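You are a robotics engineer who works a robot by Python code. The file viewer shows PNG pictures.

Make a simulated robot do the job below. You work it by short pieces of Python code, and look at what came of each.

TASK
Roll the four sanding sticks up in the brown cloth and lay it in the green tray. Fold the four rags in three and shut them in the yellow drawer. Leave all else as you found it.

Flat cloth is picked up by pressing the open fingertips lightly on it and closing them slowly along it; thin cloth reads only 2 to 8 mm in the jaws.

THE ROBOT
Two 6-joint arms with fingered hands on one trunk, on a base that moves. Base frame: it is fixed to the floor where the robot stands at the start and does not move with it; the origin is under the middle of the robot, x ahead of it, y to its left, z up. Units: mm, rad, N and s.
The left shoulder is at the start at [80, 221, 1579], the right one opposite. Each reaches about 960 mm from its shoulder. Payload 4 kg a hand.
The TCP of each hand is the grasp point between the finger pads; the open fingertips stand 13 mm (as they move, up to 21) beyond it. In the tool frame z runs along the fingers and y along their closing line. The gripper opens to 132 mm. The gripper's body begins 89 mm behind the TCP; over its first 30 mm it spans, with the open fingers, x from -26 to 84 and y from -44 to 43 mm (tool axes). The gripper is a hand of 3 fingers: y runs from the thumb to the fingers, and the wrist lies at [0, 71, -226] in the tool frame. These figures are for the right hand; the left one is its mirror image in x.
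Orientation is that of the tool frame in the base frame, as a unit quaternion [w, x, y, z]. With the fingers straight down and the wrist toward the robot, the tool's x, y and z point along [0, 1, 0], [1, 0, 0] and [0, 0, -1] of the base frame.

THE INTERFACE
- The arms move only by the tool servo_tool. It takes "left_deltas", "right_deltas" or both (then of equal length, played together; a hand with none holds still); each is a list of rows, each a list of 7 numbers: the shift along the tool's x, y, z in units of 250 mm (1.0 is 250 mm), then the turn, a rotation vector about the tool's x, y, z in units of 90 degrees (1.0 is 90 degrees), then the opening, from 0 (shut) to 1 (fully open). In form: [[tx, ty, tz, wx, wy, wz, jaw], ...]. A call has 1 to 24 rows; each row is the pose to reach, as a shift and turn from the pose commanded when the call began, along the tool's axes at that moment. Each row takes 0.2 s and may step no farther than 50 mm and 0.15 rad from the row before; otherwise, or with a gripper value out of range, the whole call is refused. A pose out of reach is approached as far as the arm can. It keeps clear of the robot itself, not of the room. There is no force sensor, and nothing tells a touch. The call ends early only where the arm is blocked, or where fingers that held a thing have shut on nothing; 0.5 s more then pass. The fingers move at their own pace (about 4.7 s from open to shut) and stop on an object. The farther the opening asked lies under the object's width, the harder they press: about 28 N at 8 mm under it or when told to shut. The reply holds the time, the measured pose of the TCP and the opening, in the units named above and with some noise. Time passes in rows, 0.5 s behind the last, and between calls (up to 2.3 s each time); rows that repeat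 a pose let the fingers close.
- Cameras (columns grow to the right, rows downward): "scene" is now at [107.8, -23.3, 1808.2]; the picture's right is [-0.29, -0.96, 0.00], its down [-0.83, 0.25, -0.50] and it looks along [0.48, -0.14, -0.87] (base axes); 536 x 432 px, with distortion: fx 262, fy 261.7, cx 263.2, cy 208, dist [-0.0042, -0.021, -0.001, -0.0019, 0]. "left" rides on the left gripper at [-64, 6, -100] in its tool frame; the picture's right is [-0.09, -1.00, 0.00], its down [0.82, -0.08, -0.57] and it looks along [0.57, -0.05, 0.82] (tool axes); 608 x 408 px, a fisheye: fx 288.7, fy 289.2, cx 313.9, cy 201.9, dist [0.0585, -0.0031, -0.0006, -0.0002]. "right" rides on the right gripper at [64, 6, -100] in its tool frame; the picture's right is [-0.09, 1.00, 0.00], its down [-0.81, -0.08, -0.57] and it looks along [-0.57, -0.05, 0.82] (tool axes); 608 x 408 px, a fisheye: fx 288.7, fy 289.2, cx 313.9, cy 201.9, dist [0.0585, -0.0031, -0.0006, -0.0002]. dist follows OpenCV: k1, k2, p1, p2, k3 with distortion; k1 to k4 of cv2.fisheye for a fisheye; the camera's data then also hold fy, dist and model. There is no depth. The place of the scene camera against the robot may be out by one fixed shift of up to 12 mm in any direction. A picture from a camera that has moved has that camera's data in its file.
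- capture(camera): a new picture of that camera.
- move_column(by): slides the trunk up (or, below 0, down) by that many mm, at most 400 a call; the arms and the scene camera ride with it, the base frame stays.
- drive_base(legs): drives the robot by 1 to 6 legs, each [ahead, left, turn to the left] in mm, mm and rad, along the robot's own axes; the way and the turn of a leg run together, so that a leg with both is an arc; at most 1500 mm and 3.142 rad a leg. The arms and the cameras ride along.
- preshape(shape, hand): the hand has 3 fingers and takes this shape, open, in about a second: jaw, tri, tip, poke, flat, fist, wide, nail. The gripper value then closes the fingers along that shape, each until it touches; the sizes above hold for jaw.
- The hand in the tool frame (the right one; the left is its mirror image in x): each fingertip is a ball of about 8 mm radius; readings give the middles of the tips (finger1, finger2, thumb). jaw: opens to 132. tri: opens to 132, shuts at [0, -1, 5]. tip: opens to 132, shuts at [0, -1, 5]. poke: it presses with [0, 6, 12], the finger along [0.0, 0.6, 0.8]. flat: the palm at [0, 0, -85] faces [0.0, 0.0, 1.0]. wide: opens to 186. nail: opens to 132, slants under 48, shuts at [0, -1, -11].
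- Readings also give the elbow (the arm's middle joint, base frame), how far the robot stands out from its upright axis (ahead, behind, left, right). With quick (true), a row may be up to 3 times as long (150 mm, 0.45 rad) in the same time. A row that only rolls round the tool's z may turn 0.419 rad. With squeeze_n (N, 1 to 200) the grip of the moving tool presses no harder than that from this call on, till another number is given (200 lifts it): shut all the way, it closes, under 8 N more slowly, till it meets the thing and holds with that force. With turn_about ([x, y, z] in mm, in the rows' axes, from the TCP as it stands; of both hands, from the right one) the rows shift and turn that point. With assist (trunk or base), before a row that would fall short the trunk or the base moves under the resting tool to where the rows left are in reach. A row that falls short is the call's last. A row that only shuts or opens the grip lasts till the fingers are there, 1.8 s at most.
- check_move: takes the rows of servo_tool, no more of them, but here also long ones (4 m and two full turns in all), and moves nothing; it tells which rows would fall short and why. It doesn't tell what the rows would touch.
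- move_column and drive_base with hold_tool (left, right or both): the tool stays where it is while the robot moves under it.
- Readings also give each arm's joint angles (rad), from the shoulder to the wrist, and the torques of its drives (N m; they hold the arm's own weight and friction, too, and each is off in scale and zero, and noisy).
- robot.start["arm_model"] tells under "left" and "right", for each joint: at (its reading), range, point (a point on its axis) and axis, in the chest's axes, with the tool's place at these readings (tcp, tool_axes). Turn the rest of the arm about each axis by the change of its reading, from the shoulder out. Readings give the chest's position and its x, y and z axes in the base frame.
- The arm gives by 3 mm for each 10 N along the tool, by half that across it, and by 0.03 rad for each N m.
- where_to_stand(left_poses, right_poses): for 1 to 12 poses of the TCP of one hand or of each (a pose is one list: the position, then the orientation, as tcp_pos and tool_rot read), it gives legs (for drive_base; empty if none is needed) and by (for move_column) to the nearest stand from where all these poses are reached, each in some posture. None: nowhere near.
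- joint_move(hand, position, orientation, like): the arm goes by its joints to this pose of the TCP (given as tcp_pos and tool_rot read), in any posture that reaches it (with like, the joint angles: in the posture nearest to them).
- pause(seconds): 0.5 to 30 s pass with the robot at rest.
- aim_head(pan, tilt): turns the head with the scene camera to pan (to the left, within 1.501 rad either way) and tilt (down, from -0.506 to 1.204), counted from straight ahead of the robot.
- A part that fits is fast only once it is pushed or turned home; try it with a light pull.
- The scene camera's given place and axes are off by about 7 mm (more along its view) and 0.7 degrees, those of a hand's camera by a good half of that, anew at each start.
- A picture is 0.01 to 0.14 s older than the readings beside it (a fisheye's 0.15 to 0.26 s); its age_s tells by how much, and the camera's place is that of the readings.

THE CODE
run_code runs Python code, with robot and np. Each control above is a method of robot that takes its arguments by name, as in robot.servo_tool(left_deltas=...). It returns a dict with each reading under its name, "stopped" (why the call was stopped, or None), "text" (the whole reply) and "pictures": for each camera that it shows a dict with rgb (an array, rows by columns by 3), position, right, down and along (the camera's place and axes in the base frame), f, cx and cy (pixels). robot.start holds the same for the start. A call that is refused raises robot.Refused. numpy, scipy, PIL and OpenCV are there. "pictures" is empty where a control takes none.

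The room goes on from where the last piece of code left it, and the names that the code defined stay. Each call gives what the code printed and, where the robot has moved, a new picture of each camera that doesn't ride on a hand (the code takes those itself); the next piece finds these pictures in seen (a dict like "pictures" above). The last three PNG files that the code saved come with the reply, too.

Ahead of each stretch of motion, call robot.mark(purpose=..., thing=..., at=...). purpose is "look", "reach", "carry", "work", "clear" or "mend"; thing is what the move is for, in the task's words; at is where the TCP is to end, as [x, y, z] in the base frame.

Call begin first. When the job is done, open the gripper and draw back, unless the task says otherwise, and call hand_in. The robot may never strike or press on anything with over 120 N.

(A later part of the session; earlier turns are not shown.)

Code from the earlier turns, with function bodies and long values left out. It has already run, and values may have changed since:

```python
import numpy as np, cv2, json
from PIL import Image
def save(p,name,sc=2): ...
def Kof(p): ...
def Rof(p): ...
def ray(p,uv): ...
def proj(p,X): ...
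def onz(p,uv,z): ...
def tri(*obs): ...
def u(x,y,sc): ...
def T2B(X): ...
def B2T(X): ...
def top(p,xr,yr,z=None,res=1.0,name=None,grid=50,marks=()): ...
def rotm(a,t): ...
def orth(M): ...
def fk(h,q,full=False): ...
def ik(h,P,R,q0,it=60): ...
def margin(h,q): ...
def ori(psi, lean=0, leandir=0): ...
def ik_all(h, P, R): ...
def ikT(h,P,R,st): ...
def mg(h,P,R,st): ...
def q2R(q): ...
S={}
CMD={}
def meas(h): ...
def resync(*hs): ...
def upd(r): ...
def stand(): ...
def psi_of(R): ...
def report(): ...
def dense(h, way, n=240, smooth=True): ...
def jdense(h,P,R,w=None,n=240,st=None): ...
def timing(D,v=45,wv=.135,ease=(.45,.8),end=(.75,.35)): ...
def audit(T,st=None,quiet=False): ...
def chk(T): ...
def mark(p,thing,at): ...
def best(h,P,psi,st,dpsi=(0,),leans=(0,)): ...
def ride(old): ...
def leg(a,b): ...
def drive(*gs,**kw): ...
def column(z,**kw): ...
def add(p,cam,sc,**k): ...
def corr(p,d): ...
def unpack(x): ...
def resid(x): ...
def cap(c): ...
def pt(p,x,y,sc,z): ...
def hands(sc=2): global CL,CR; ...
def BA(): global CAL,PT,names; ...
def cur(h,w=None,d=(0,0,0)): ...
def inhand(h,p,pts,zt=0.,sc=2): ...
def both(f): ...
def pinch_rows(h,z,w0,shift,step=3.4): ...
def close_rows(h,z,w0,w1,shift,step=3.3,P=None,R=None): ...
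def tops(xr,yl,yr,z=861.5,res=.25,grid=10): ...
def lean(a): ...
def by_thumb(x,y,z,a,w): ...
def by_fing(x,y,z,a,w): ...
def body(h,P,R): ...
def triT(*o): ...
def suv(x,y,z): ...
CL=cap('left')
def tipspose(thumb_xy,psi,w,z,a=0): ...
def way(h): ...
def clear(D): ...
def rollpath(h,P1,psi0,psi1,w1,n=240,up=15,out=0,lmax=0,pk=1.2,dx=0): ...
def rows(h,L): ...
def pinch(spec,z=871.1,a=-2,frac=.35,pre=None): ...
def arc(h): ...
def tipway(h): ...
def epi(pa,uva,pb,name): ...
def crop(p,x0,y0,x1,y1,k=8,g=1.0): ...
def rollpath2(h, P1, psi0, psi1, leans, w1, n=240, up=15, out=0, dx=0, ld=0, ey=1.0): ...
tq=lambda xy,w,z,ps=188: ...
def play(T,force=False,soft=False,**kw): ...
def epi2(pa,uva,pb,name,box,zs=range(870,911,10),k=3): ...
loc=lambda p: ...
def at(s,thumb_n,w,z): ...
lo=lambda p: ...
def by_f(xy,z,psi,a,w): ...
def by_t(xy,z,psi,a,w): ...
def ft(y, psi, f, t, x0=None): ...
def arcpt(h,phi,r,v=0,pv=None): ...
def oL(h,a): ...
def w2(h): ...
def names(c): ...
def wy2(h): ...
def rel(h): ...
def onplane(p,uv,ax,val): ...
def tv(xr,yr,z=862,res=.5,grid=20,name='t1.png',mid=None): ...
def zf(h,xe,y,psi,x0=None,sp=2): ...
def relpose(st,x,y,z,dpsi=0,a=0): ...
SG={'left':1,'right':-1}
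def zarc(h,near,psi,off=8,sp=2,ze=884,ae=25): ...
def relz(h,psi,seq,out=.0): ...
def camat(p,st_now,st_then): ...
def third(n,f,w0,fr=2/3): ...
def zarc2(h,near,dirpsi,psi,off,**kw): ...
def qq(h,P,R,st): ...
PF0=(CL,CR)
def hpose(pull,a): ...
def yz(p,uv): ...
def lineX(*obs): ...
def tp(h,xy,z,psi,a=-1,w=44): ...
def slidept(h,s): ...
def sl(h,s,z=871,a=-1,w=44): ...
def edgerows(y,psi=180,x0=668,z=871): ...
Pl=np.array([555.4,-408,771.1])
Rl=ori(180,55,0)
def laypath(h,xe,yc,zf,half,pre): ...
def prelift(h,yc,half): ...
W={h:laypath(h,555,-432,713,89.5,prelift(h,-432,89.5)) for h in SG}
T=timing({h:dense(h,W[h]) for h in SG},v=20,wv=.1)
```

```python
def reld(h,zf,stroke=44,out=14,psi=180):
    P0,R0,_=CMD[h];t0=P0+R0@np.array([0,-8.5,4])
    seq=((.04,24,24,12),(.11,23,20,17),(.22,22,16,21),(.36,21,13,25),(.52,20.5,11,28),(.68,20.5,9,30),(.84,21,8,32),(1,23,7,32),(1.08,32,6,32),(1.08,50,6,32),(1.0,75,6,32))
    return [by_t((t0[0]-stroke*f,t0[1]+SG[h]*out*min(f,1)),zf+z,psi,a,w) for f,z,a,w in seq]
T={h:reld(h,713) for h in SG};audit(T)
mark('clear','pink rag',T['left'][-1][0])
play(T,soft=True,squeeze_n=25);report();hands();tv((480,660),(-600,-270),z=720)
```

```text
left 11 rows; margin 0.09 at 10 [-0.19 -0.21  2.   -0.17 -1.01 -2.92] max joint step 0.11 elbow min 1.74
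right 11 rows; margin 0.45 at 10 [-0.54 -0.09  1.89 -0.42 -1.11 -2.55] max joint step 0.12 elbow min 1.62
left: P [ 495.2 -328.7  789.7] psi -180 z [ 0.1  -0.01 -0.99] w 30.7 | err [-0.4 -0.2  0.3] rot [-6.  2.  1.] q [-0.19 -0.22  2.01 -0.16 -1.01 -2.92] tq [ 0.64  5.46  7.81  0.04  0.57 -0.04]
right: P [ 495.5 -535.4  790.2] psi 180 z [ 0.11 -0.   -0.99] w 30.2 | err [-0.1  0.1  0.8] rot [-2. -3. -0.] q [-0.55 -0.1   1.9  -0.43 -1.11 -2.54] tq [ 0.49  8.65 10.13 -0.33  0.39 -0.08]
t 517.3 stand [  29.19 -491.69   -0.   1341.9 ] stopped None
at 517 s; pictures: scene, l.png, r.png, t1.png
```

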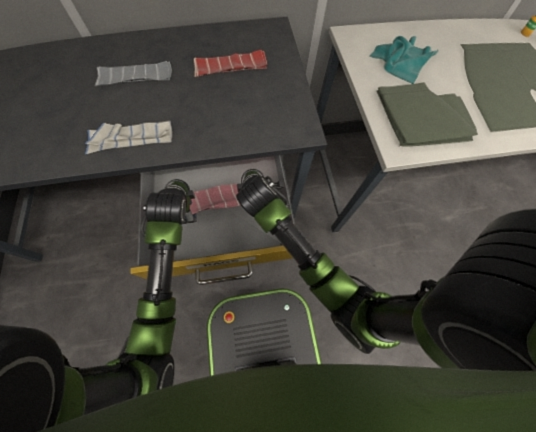

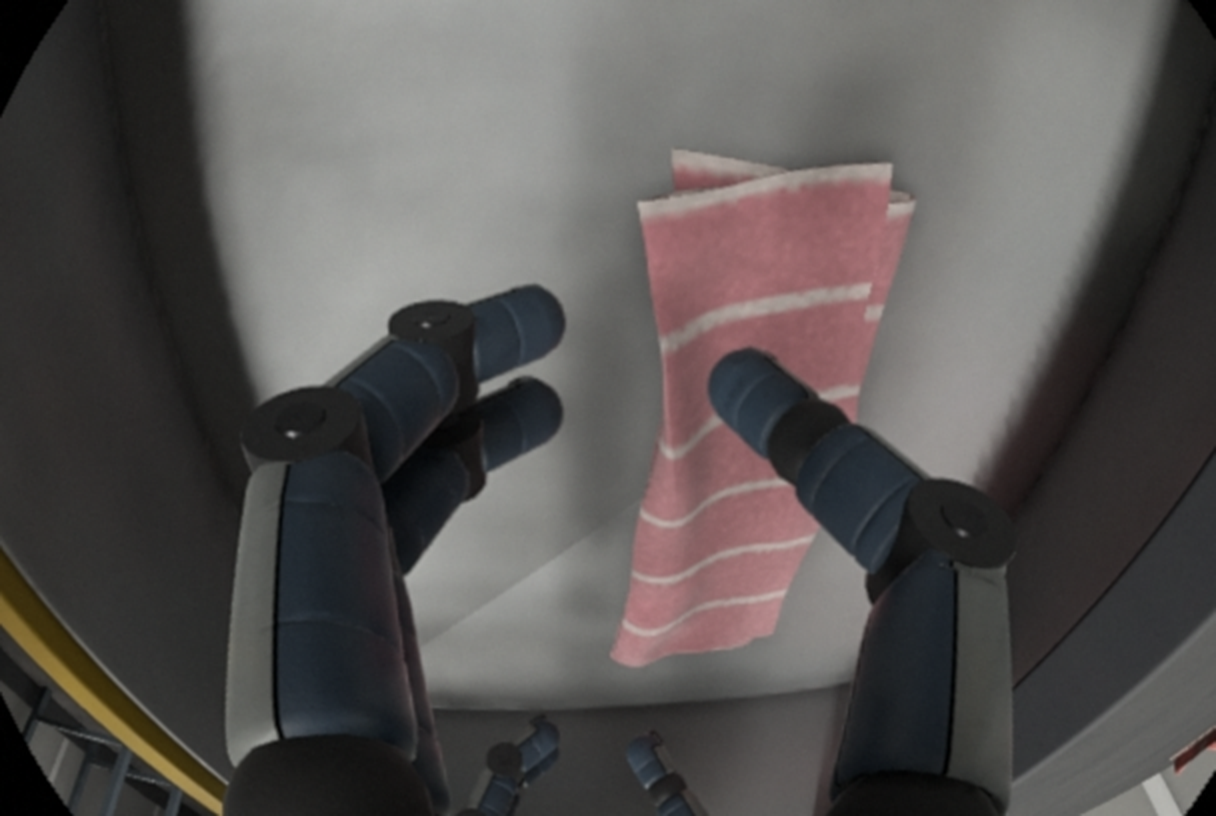

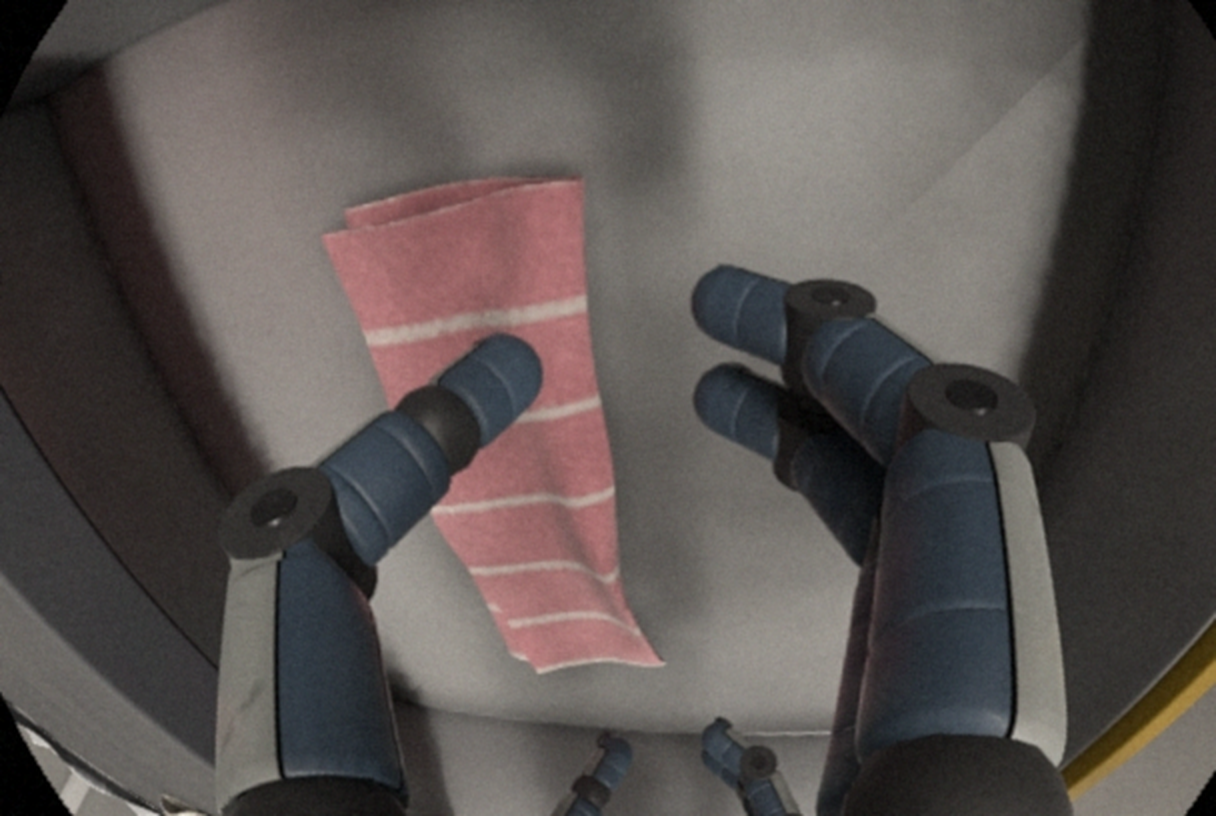

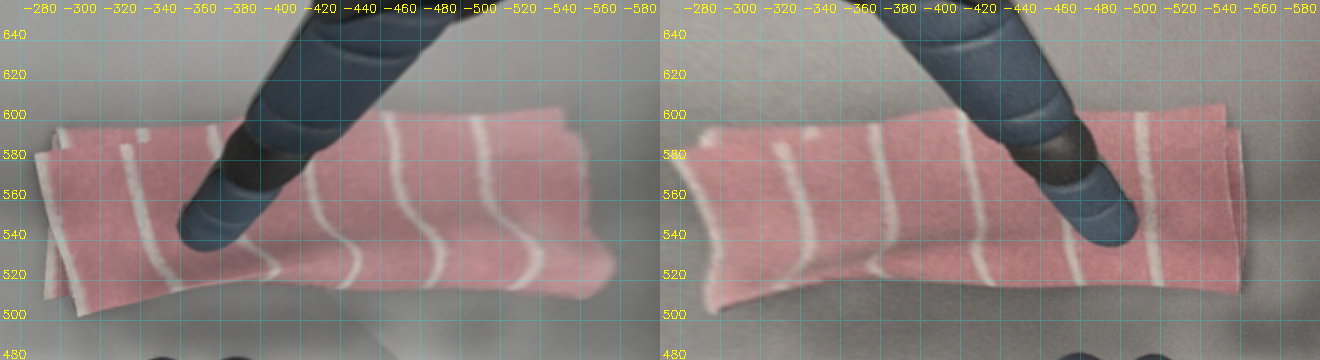

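```python
st=stand()
W={h:[((505,(CMD[h][0][1]*2+st[1]+SG[h]*88)/3,870),ori(180,5,0),36),((580,st[1]+SG[h]*88+8,922),ori(180,2,0),42),(*relpose(st,772,SG[h]*88,920,0,-1),44)] for h in SG}
T=timing({h:dense(h,W[h]) for h in SG},v=46);audit(T)
mark('reach','red rag',(1002,-438,876))
play(T);drive((230,-526,0.0,1342));hands();tv((940,1140),(-690,-360),z=868)
```

```text
left 11 rows; margin 0.09 at 8 [-0.23  0.65  1.26 -0.15 -1.24 -2.91] max joint step 0.22 elbow min 0.95
right 11 rows; margin 0.08 at 8 [-0.22  0.66  1.25 -0.15 -1.23 -2.92] max joint step 0.21 elbow min 0.96
left: P [ 997.7 -441.3  921. ] psi 180 z [-0.02  0.   -1.  ] w 42.4 | err [0. 0. 0.] rot [0. 0. 0.] q [-0.21  0.8   1.01 -0.15 -1.14 -2.91] tq [ 0.22 22.78  7.35  0.    0.64  0.  ]
right: P [ 997.5 -617.3  921.6] psi 180 z [-0.01 -0.   -1.  ] w 41.1 | err [0. 0. 0.] rot [0. 0. 0.] q [-0.21  0.8   1.01 -0.15 -1.14 -2.92] tq [ 0.2  25.03  9.71 -0.14  0.48 -0.02]
t 522.8 stand [ 229.22 -526.11   -0.   1341.9 ] stopped None
at 523 s; pictures: scene, l.png, r.png, t1.png
```

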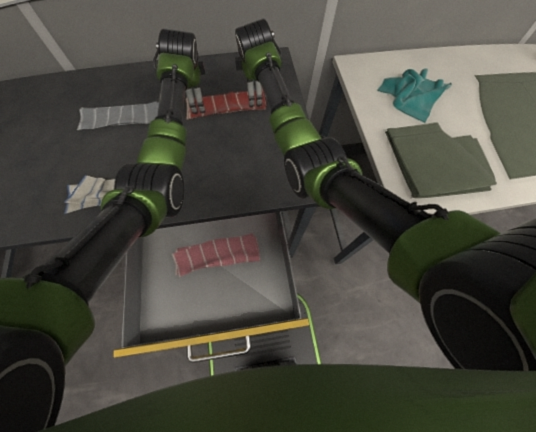

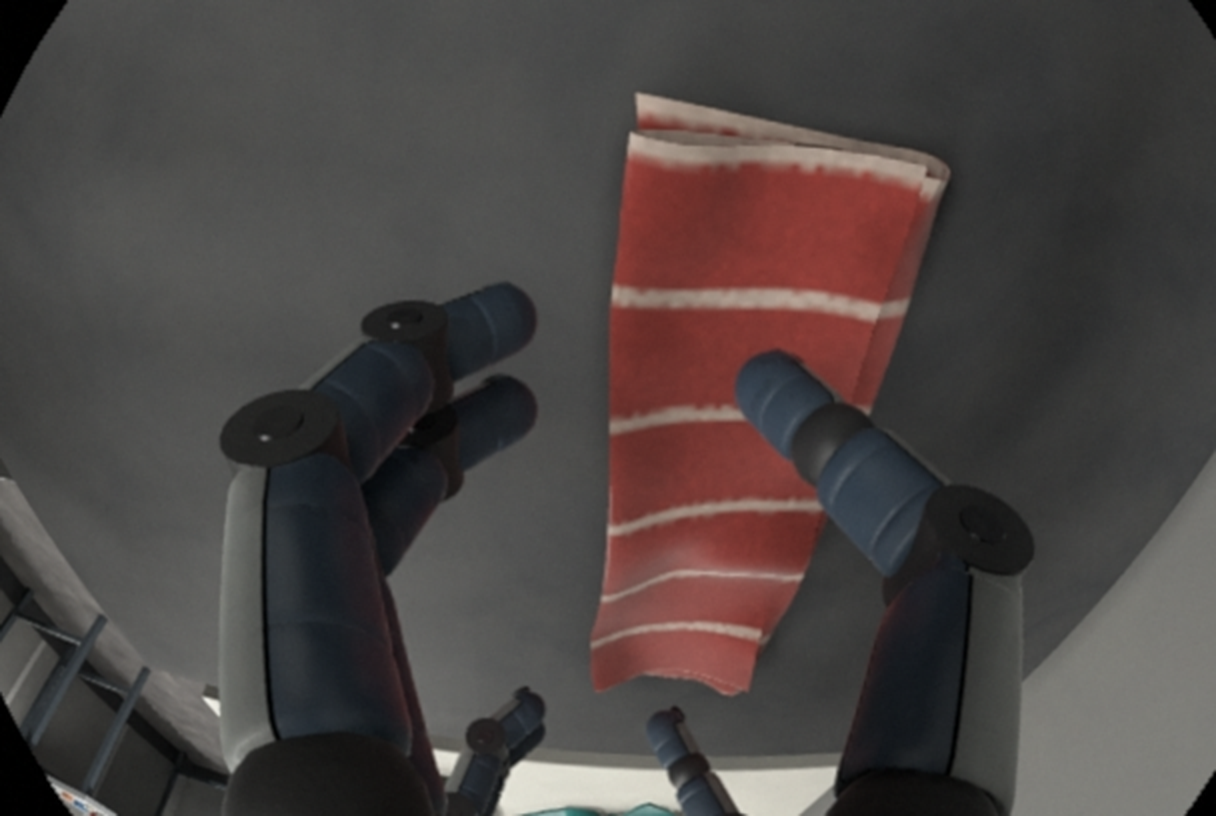

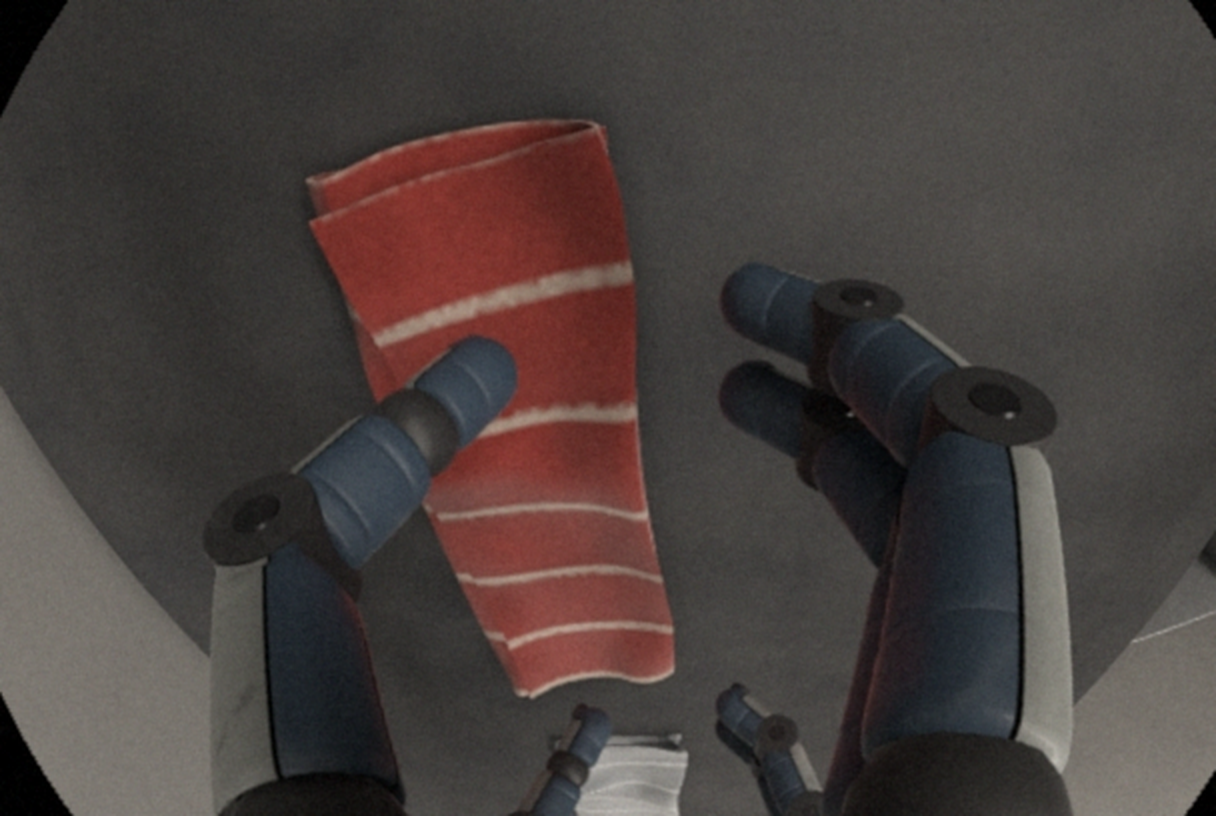

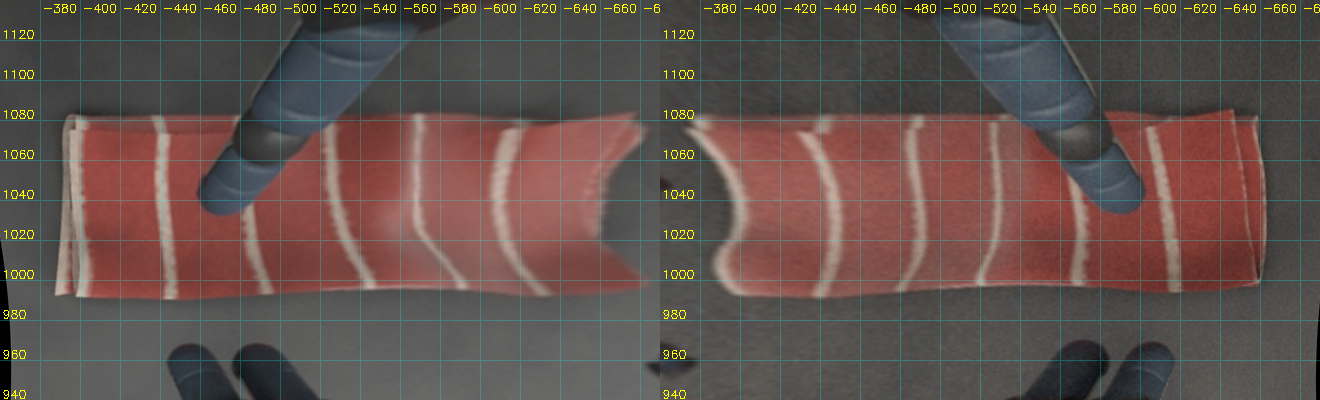

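```python
def dragrows(A0,A1,psi0,psi1,v=30,z=871):
    T0={h:[by_t(A0[h],zz,psi0[h],-1,44) for zz in(900,884,875,z)] for h in SG}
    C={h:list(CMD[h]) for h in SG}
    for h in SG: CMD[h]=list(T0[h][-1])
    T1=timing({h:dense(h,[by_t(A1[h],z,psi1,-1,44)]) for h in SG},v=v,ease=(.15,.35,.6,.85),end=(.8,.55))
    for h in SG: CMD[h]=C[h]
    return {h:T0[h]+T1[h] for h in SG}
T=dragrows({'left':(1028,-438),'right':(1031,-616)},{'left':(680,-427),'right':(680,-605)},{'left':180,'right':180},180);audit(T)
mark('carry','red rag',T['left'][-1][0])
play(T,soft=True);report();hands();tv((600,800),(-690,-360),z=868)
```

```text
left 19 rows; margin 0.10 at 0 [-0.21  0.8   0.95 -0.15 -1.09 -2.91] max joint step 0.14 elbow min 0.87
right 19 rows; margin 0.09 at 0 [-0.21  0.81  0.92 -0.14 -1.07 -2.91] max joint step 0.14 elbow min 0.84
left: P [ 649.9 -427.   876.9] psi 180 z [-0.01 -0.   -1.  ] w 42.9 | err [ 0.4 -0.   1.4] rot [-0. -7. -2.] q [-0.41 -0.14  2.23 -0.26 -1.45 -2.78] tq [ 0.09  4.07  5.56  0.21 -0.04  0.02]
right: P [ 649.4 -604.8  876.1] psi 180 z [-0.02 -0.   -1.  ] w 43.4 | err [-0.2  0.2  0.6] rot [-1. -0. -3.] q [-0.48 -0.11  2.2  -0.3  -1.48 -2.73] tq [ 0.52  7.74  9.5  -0.1   0.25 -0.06]
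t 527.1 stand [ 226.05 -526.18   -0.   1341.9 ] stopped None
at 527 s; pictures: scene, l.png, r.png, t1.png
```

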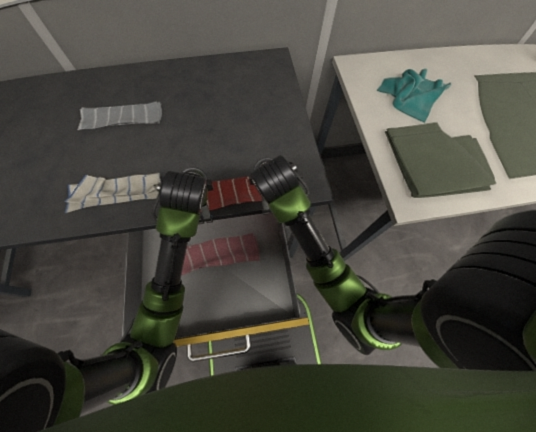

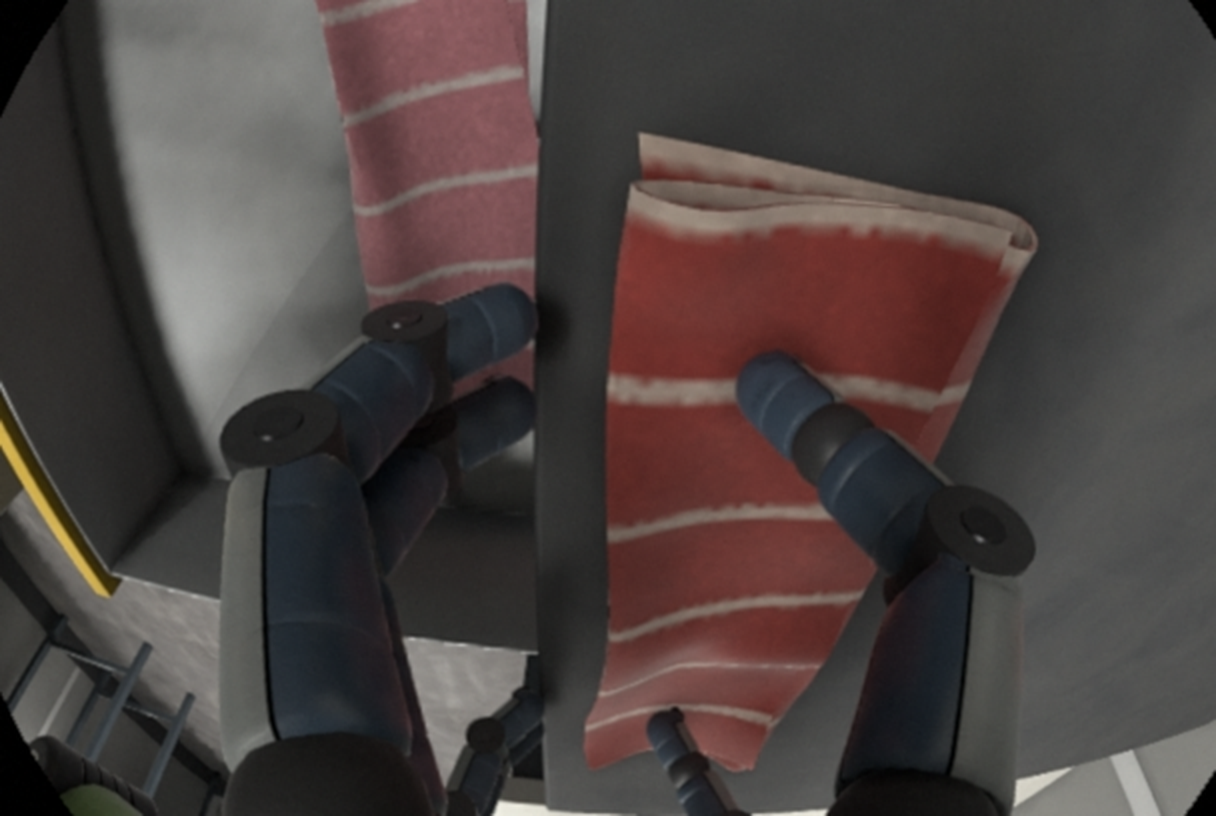

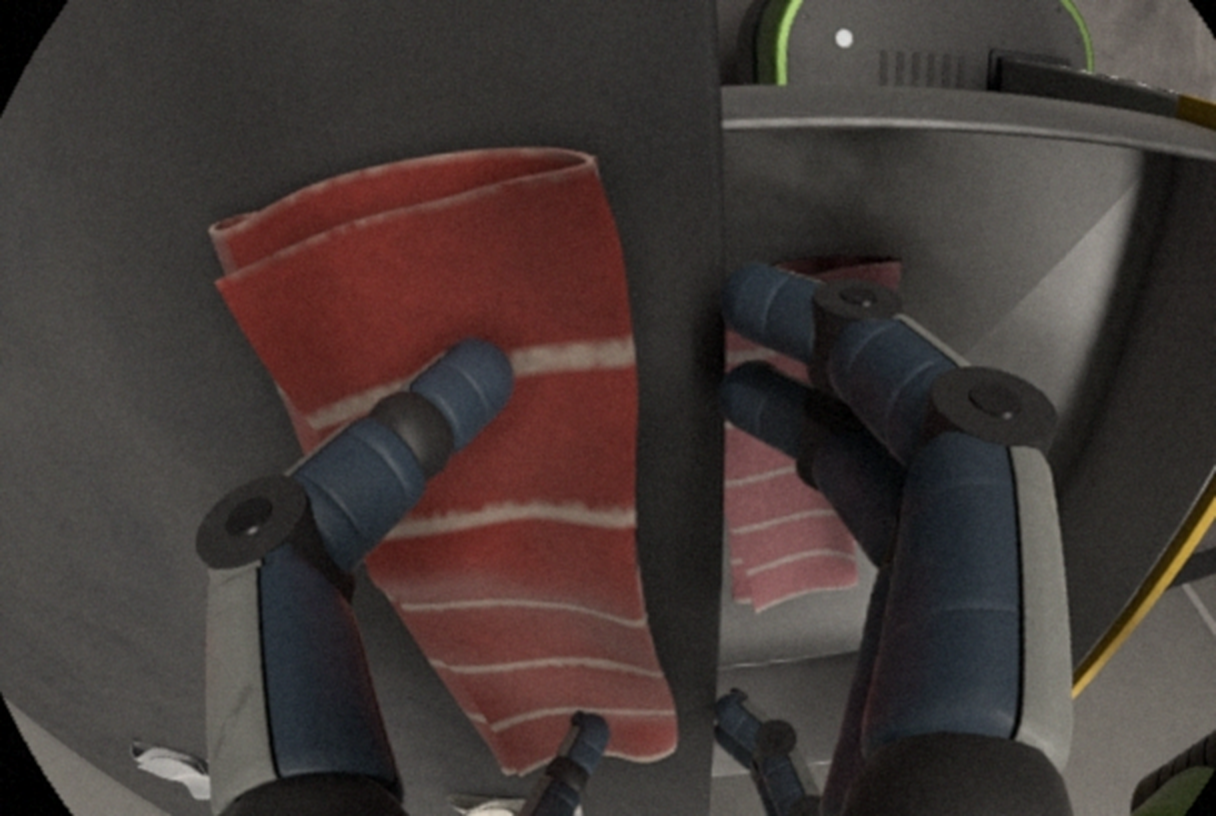

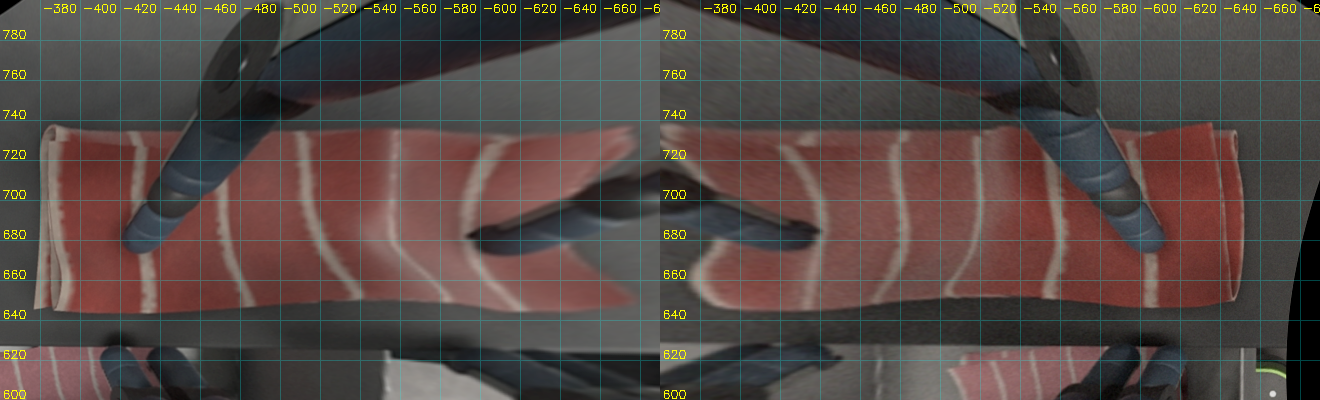

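```python
def edgeall(y,dx=-1.2):
    L=[by_t((671,y),871,180,1,44)]+edgerows(y)
    return [(P+[dx,0,0],R,w) for P,R,w in L]
T={'left':edgeall(-427),'right':edgeall(-605)};audit(T)
play(T,soft=True,squeeze_n=25);report();hands()
```

```text
left 18 rows; margin 0.25 at 0 [-0.43 -0.18  2.25 -0.29 -1.42 -2.76] max joint step 0.26 elbow min 2.04
right 18 rows; margin 0.29 at 0 [-0.5  -0.15  2.23 -0.32 -1.43 -2.71] max joint step 0.24 elbow min 2.02
left: P [ 616.6 -427.2  866.9] psi -180 z [ 0.79  0.   -0.62] w 0.0 | err [-1.3 -0.2  0.6] rot [-1.  0.  2.] q [-0.93 -0.62  2.11 -1.67 -0.94 -1.45] tq [ 0.25 -1.76  6.74 -0.37  0.13  0.04]
right: P [ 616.1 -604.7  868.6] psi 180 z [ 0.79  0.   -0.61] w 0.0 | err [-1.8  0.3  2.3] rot [ 4. -4. -3.] q [-1.   -0.57  2.09 -1.65 -1.01 -1.49] tq [-0.01 -1.43  7.67 -0.31  0.02 -0.05]
t 532.3 stand [ 223.95 -525.97   -0.   1341.9 ] stopped None
at 533 s; pictures: scene, l.png, r.png
```

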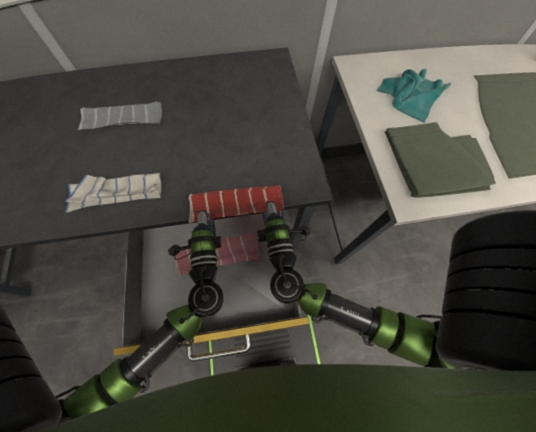

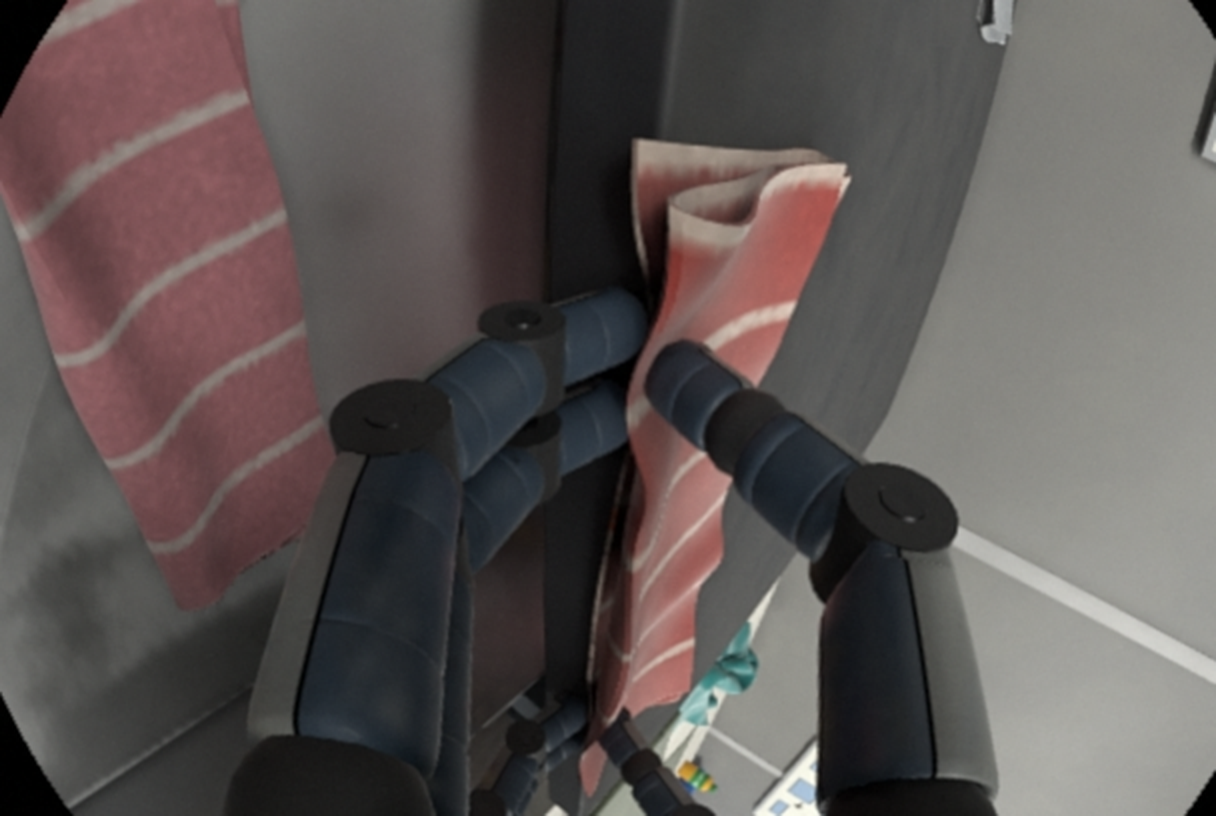

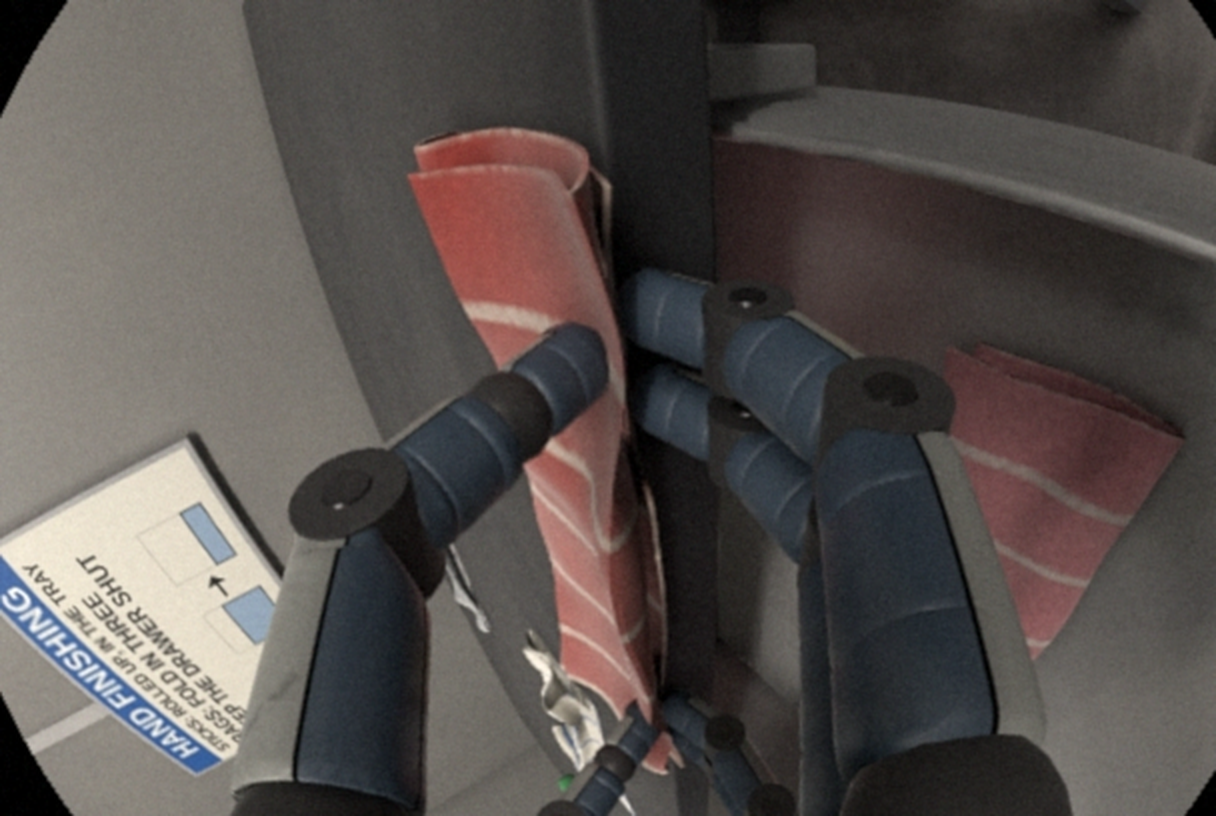

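```python
print(S['left_fingertips'],S['right_fingertips'])
a=crop(CL,540,120,860,600,k=4,g=.6);b=crop(CR,420,110,740,590,k=4,g=.6);Image.fromarray(np.hstack([a,b])).save('t1.png')
a=crop(CL,500,640,700,810,k=6,g=.6);b=crop(CR,560,640,760,810,k=6,g=.6);Image.fromarray(np.hstack([a,b])).save('t2.png')
print('far edge at stripe',pt(CL,797,310,2,868),pt(CR,466,312,2,868))
print('bottom corner L',onplane(CL,u(634,140,2),1,-377),'R',onplane(CR,u(611,185,2),1,-648))
print('fold at stripe',onplane(CL,u(628,420,2),1,-432),onplane(CR,u(625,400,2),1,-606))
```

```text
[[-12.1, 6.8, 7.5], [12.0, 7.1, 6.5], [-0.6, -9.8, 5.3]] [[12.1, 12.7, 5.6], [-12.2, 12.8, 6.0], [-0.1, -7.2, 4.6]]
far edge at stripe [ 707.02 -438.24  868.  ] [ 701.93 -591.52  868.  ]
bottom corner L [ 612.66 -377.    862.8 ] R [ 597.33 -648.    877.53]
fold at stripe [ 610.37 -432.    869.54] [ 606.05 -606.    873.83]
at 533 s; pictures: t1.png, t2.png
```

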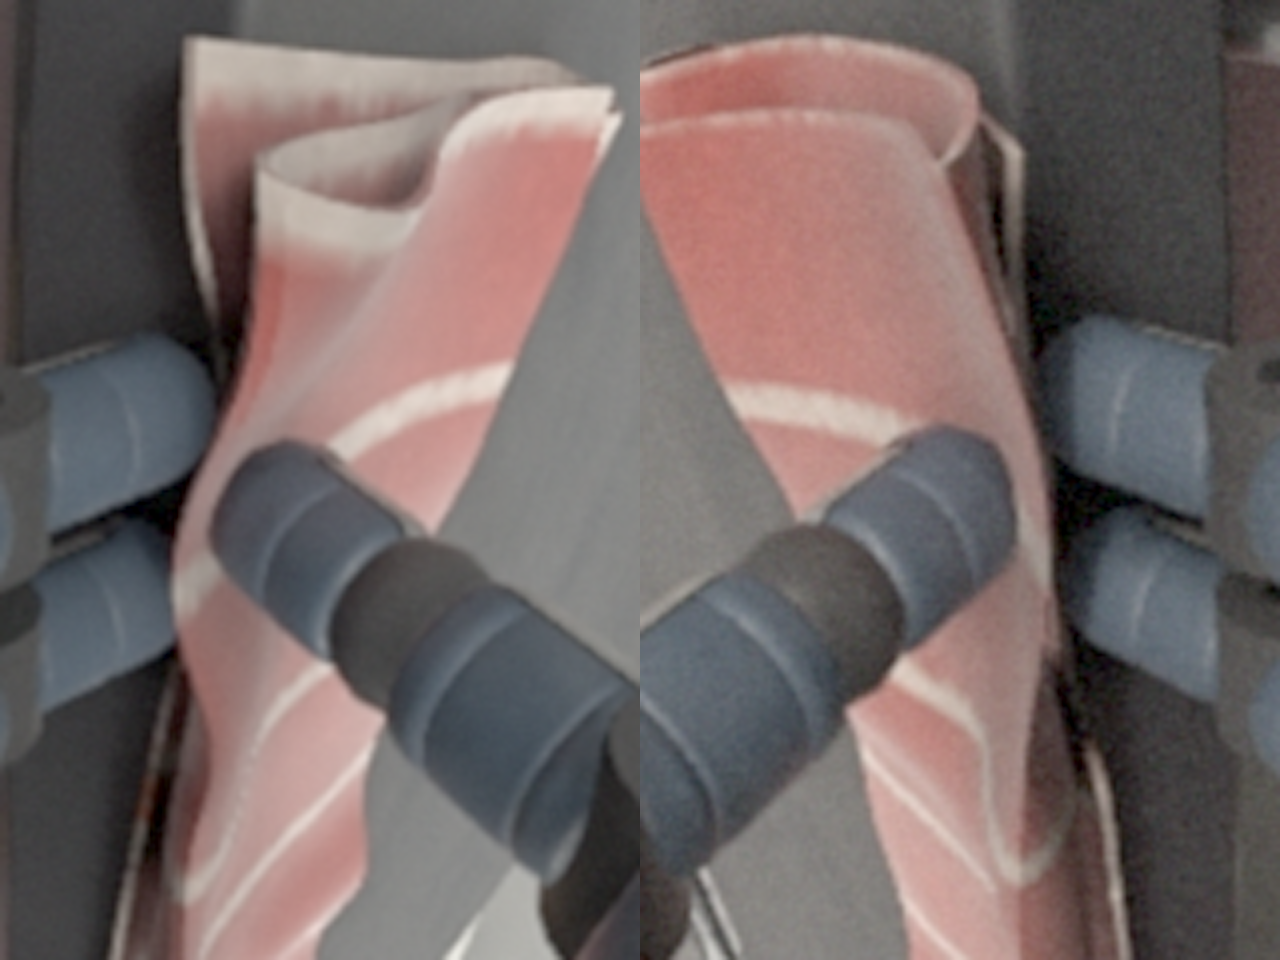

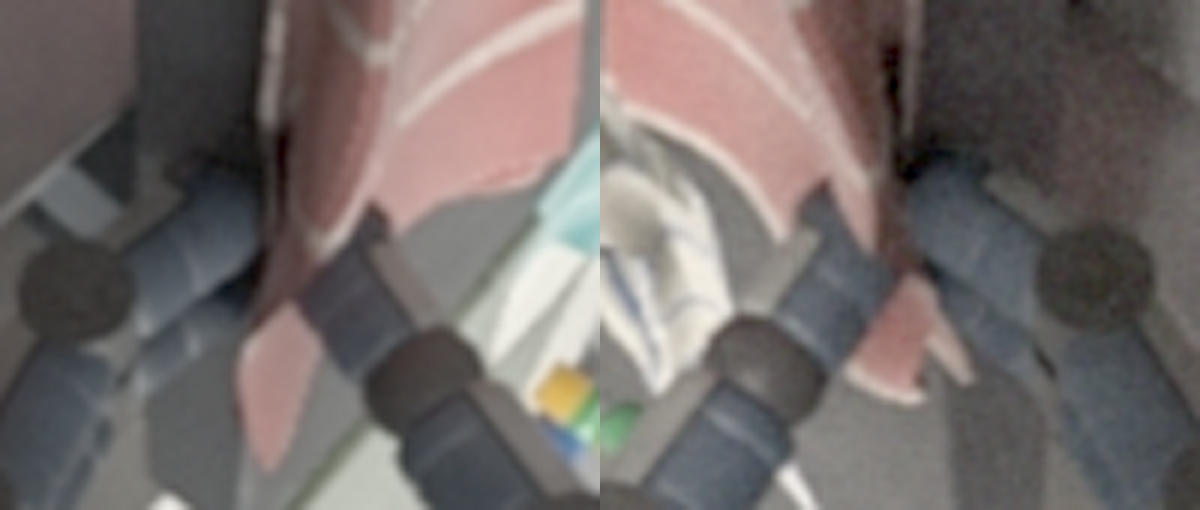

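```python
def regrip(y):
    L=[by_t((x,y),z,180,52,w) for x,z,w in((629,878,7),(635,883,14),(641,884,22),(646,881,30),(648,874,33),(648,869.3,33))]
    return L+[by_t((615.8+.616*(w+17),y),869.3,180,52,w) for w in(28,22,16,10,4,0,0)]
T={'left':regrip(-427),'right':regrip(-605)};audit(T)
mark('mend','red rag',T['left'][-1][0])
play(T,soft=True,squeeze_n=25);report();hands();print(S['left_fingertips'],S['right_fingertips'])
```

```text
left 13 rows; margin 0.44 at 1 [-0.88 -0.61  2.12 -1.66 -0.89 -1.48] max joint step 0.03 elbow min 2.05
right 13 rows; margin 0.46 at 1 [-0.95 -0.56  2.1  -1.63 -0.95 -1.51] max joint step 0.03 elbow min 2.03
left: P [ 616.8 -426.8  865.9] psi -180 z [ 0.79  0.   -0.61] w 0.0 | err [-1.   0.2  0.8] rot [-3. -2.  3.] q [-0.93 -0.62  2.11 -1.67 -0.94 -1.44] tq [ 0.56 -2.87  6.46 -0.43  0.05  0.  ]
right: P [ 616.  -604.8  867.4] psi 180 z [ 0.79  0.   -0.61] w 0.0 | err [-1.9  0.2  2.3] rot [ 5. -2. -1.] q [-1.   -0.57  2.09 -1.65 -1.01 -1.48] tq [ 0.24 -1.29  8.94 -0.8  -0.06 -0.03]
t 536.2 stand [ 223.91 -526.16   -0.   1342.  ] stopped None
[[-12.0, 7.5, 6.8], [12.4, 9.0, 6.5], [0.1, -10.3, 6.6]] [[12.1, 9.3, 7.2], [-11.8, 8.2, 6.9], [-0.1, -10.4, 5.4]]
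at 537 s; pictures: scene, l.png, r.png
```

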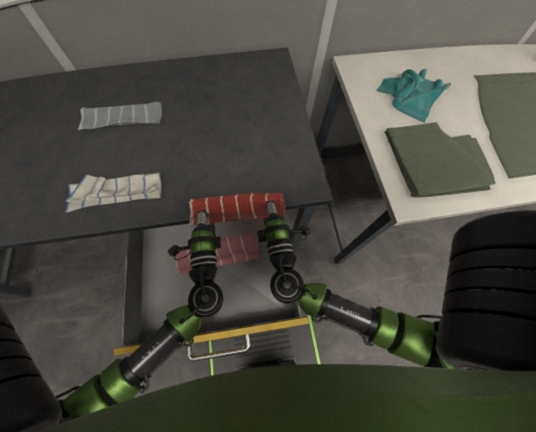

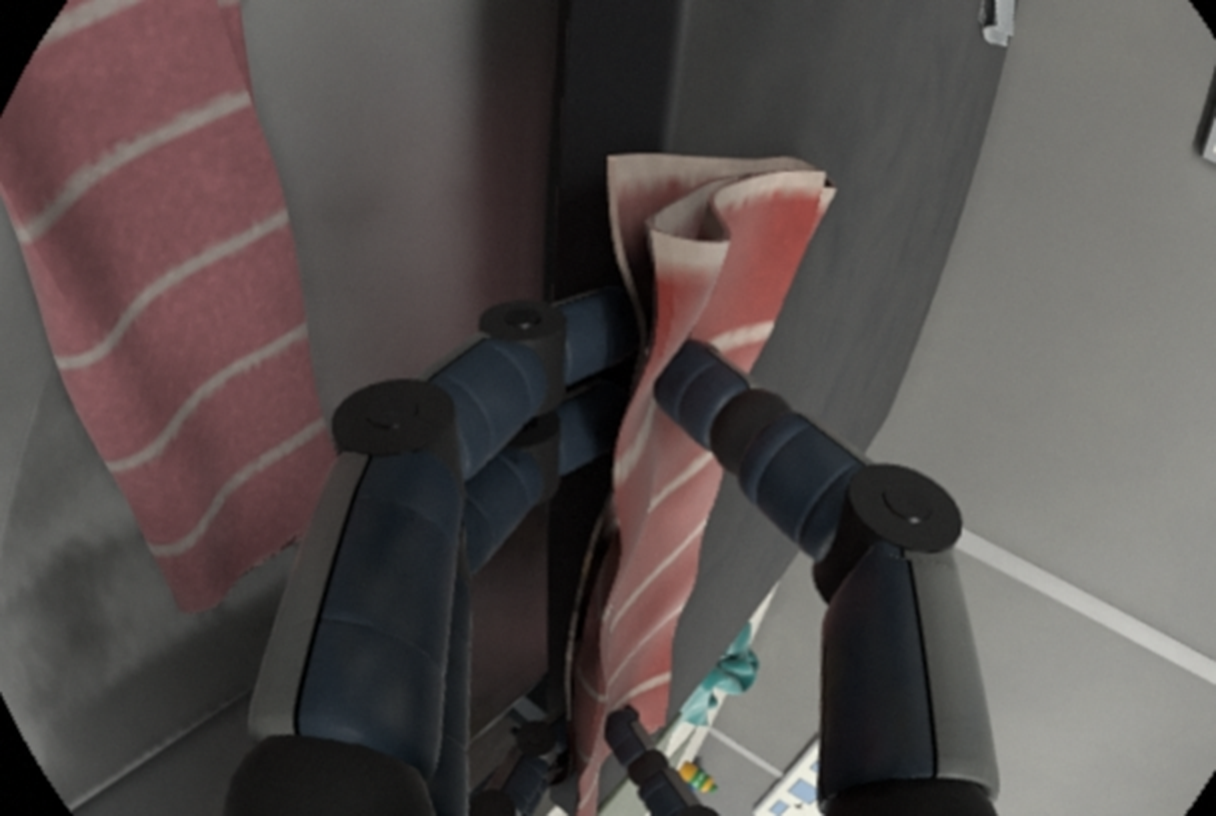

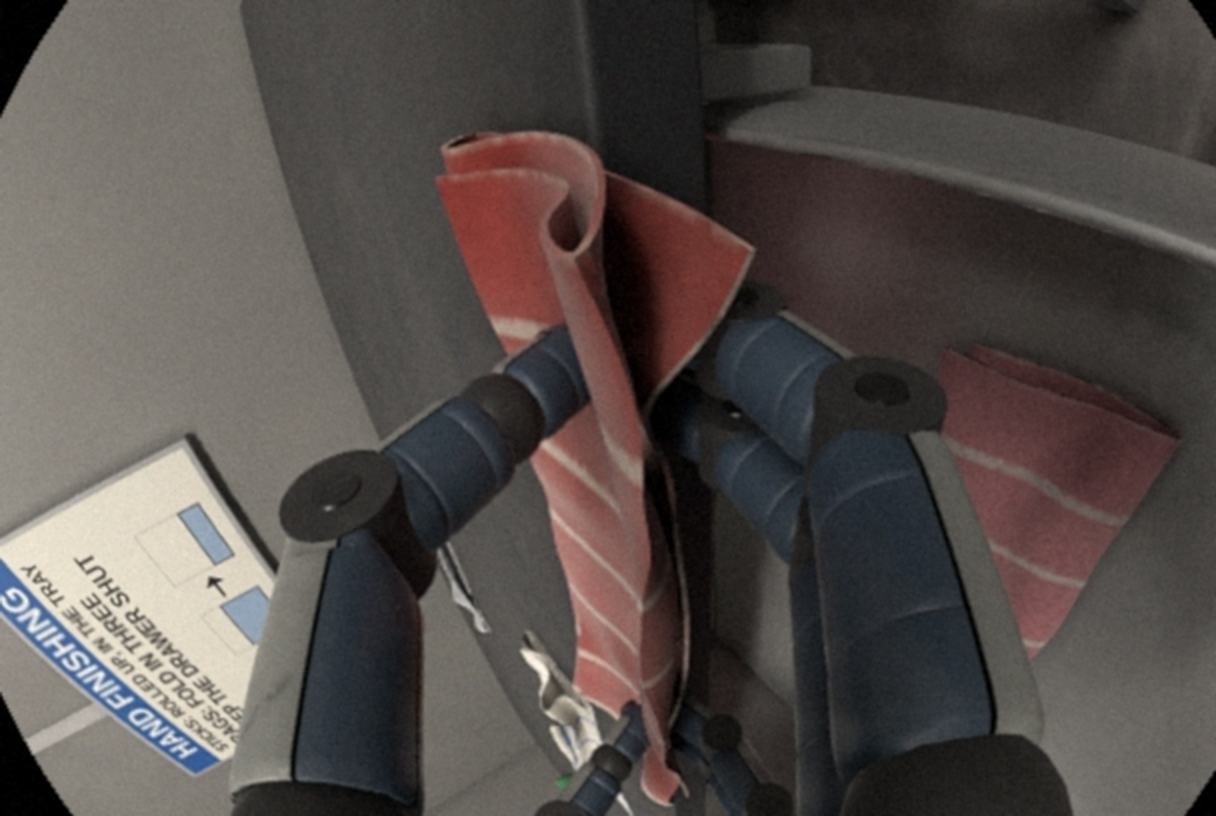

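```python
T={h:[(CMD[h][0]+[dx,0,dz],CMD[h][1],0) for dx,dz in((0,4),(0,9),(-1,13),(-1,13))] for h in SG}
mark('carry','red rag',(445,-338,737))
play(T,soft=True,squeeze_n=25);report();hands();print(S['left_fingertips'],S['right_fingertips']);print(S['text'])
```

```text
left: P [ 616.9 -427.   877.8] psi -180 z [ 0.79 -0.   -0.62] w 0.0 | err [ 0.   0.  -0.3] rot [-2.  1.  1.] q [-0.93 -0.62  2.15 -1.65 -0.94 -1.49] tq [ 0.22 -2.51  7.52 -0.76 -0.09  0.02]
right: P [ 615.8 -605.1  878.9] psi 180 z [ 0.79  0.   -0.62] w 0.0 | err [-1.  -0.1  0.8] rot [ 4. -0. -2.] q [-1.01 -0.58  2.13 -1.62 -1.01 -1.52] tq [-0.03 -1.    9.66 -1.22  0.   -0.04]
t 538.5 stand [ 224.83 -526.14   -0.   1341.9 ] stopped None
[[-11.7, 4.6, 6.0], [12.4, 6.1, 6.2], [0.5, -10.2, 4.9]] [[12.3, 7.2, 6.3], [-11.8, 8.2, 6.3], [0.7, -9.1, 5.4]]
time: 538.5
left_tcp_pos: [688.7, -297.6, 877.8]
left_tool_rot: [-0.338, 0.696, -0.569, 0.278]
left_grip_width: 0.0
left_shape: jaw
left_fingertips: [[-11.7, 4.6, 6.0], [12.4, 6.1, 6.2], [0.5, -10.2, 4.9]]
left_joint angles: [-0.929, -0.625, 0.0, 2.149, -1.648, -0.939, -1.485]
left_joint torques: [0.22, -2.51, 0.56, 7.52, -0.76, -0.09, 0.02]
left_elbow: [220.0, -113.0, 1016.0]
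right_tcp_pos: [722.6, -472.5, 878.9]
right_tool_rot: [-0.34, 0.694, -0.571, 0.277]
right_grip_width: 0.0
right_shape: jaw
right_fingertips: [[12.3, 7.2, 6.3], [-11.8, 8.2, 6.3], [0.7, -9.1, 5.4]]
right_joint angles: [-1.009, -0.576, 0.0, 2.128, -1.625, -1.007, -1.522]
right_joint torques: [-0.03, -1.0, -0.56, 9.66, -1.22, 0.0, -0.04]
right_elbow: [382.0, -834.0, 1007.0]
left joints allow a turn about the tool's z of: [0.698, -5.236]
right joints allow a turn about the tool's z of: [5.061, -0.698]
trunk travel left (down, up): [-595.0, 245.0]
robot x, y, heading: [324.5, -470.8, 0.197]
stands out: [410.0, 290.0, 450.0, 440.0]
chest position: [323.7, -471.8, 1341.9]
chest axes: [[0.9813, 0.1922, -0.0003], [-0.1922, 0.9813, 0.0], [0.0003, 0.0001, 1.0]]
head pan, tilt: [-0.15, 1.15]
at 539 s; pictures: scene, l.png, r.png
```

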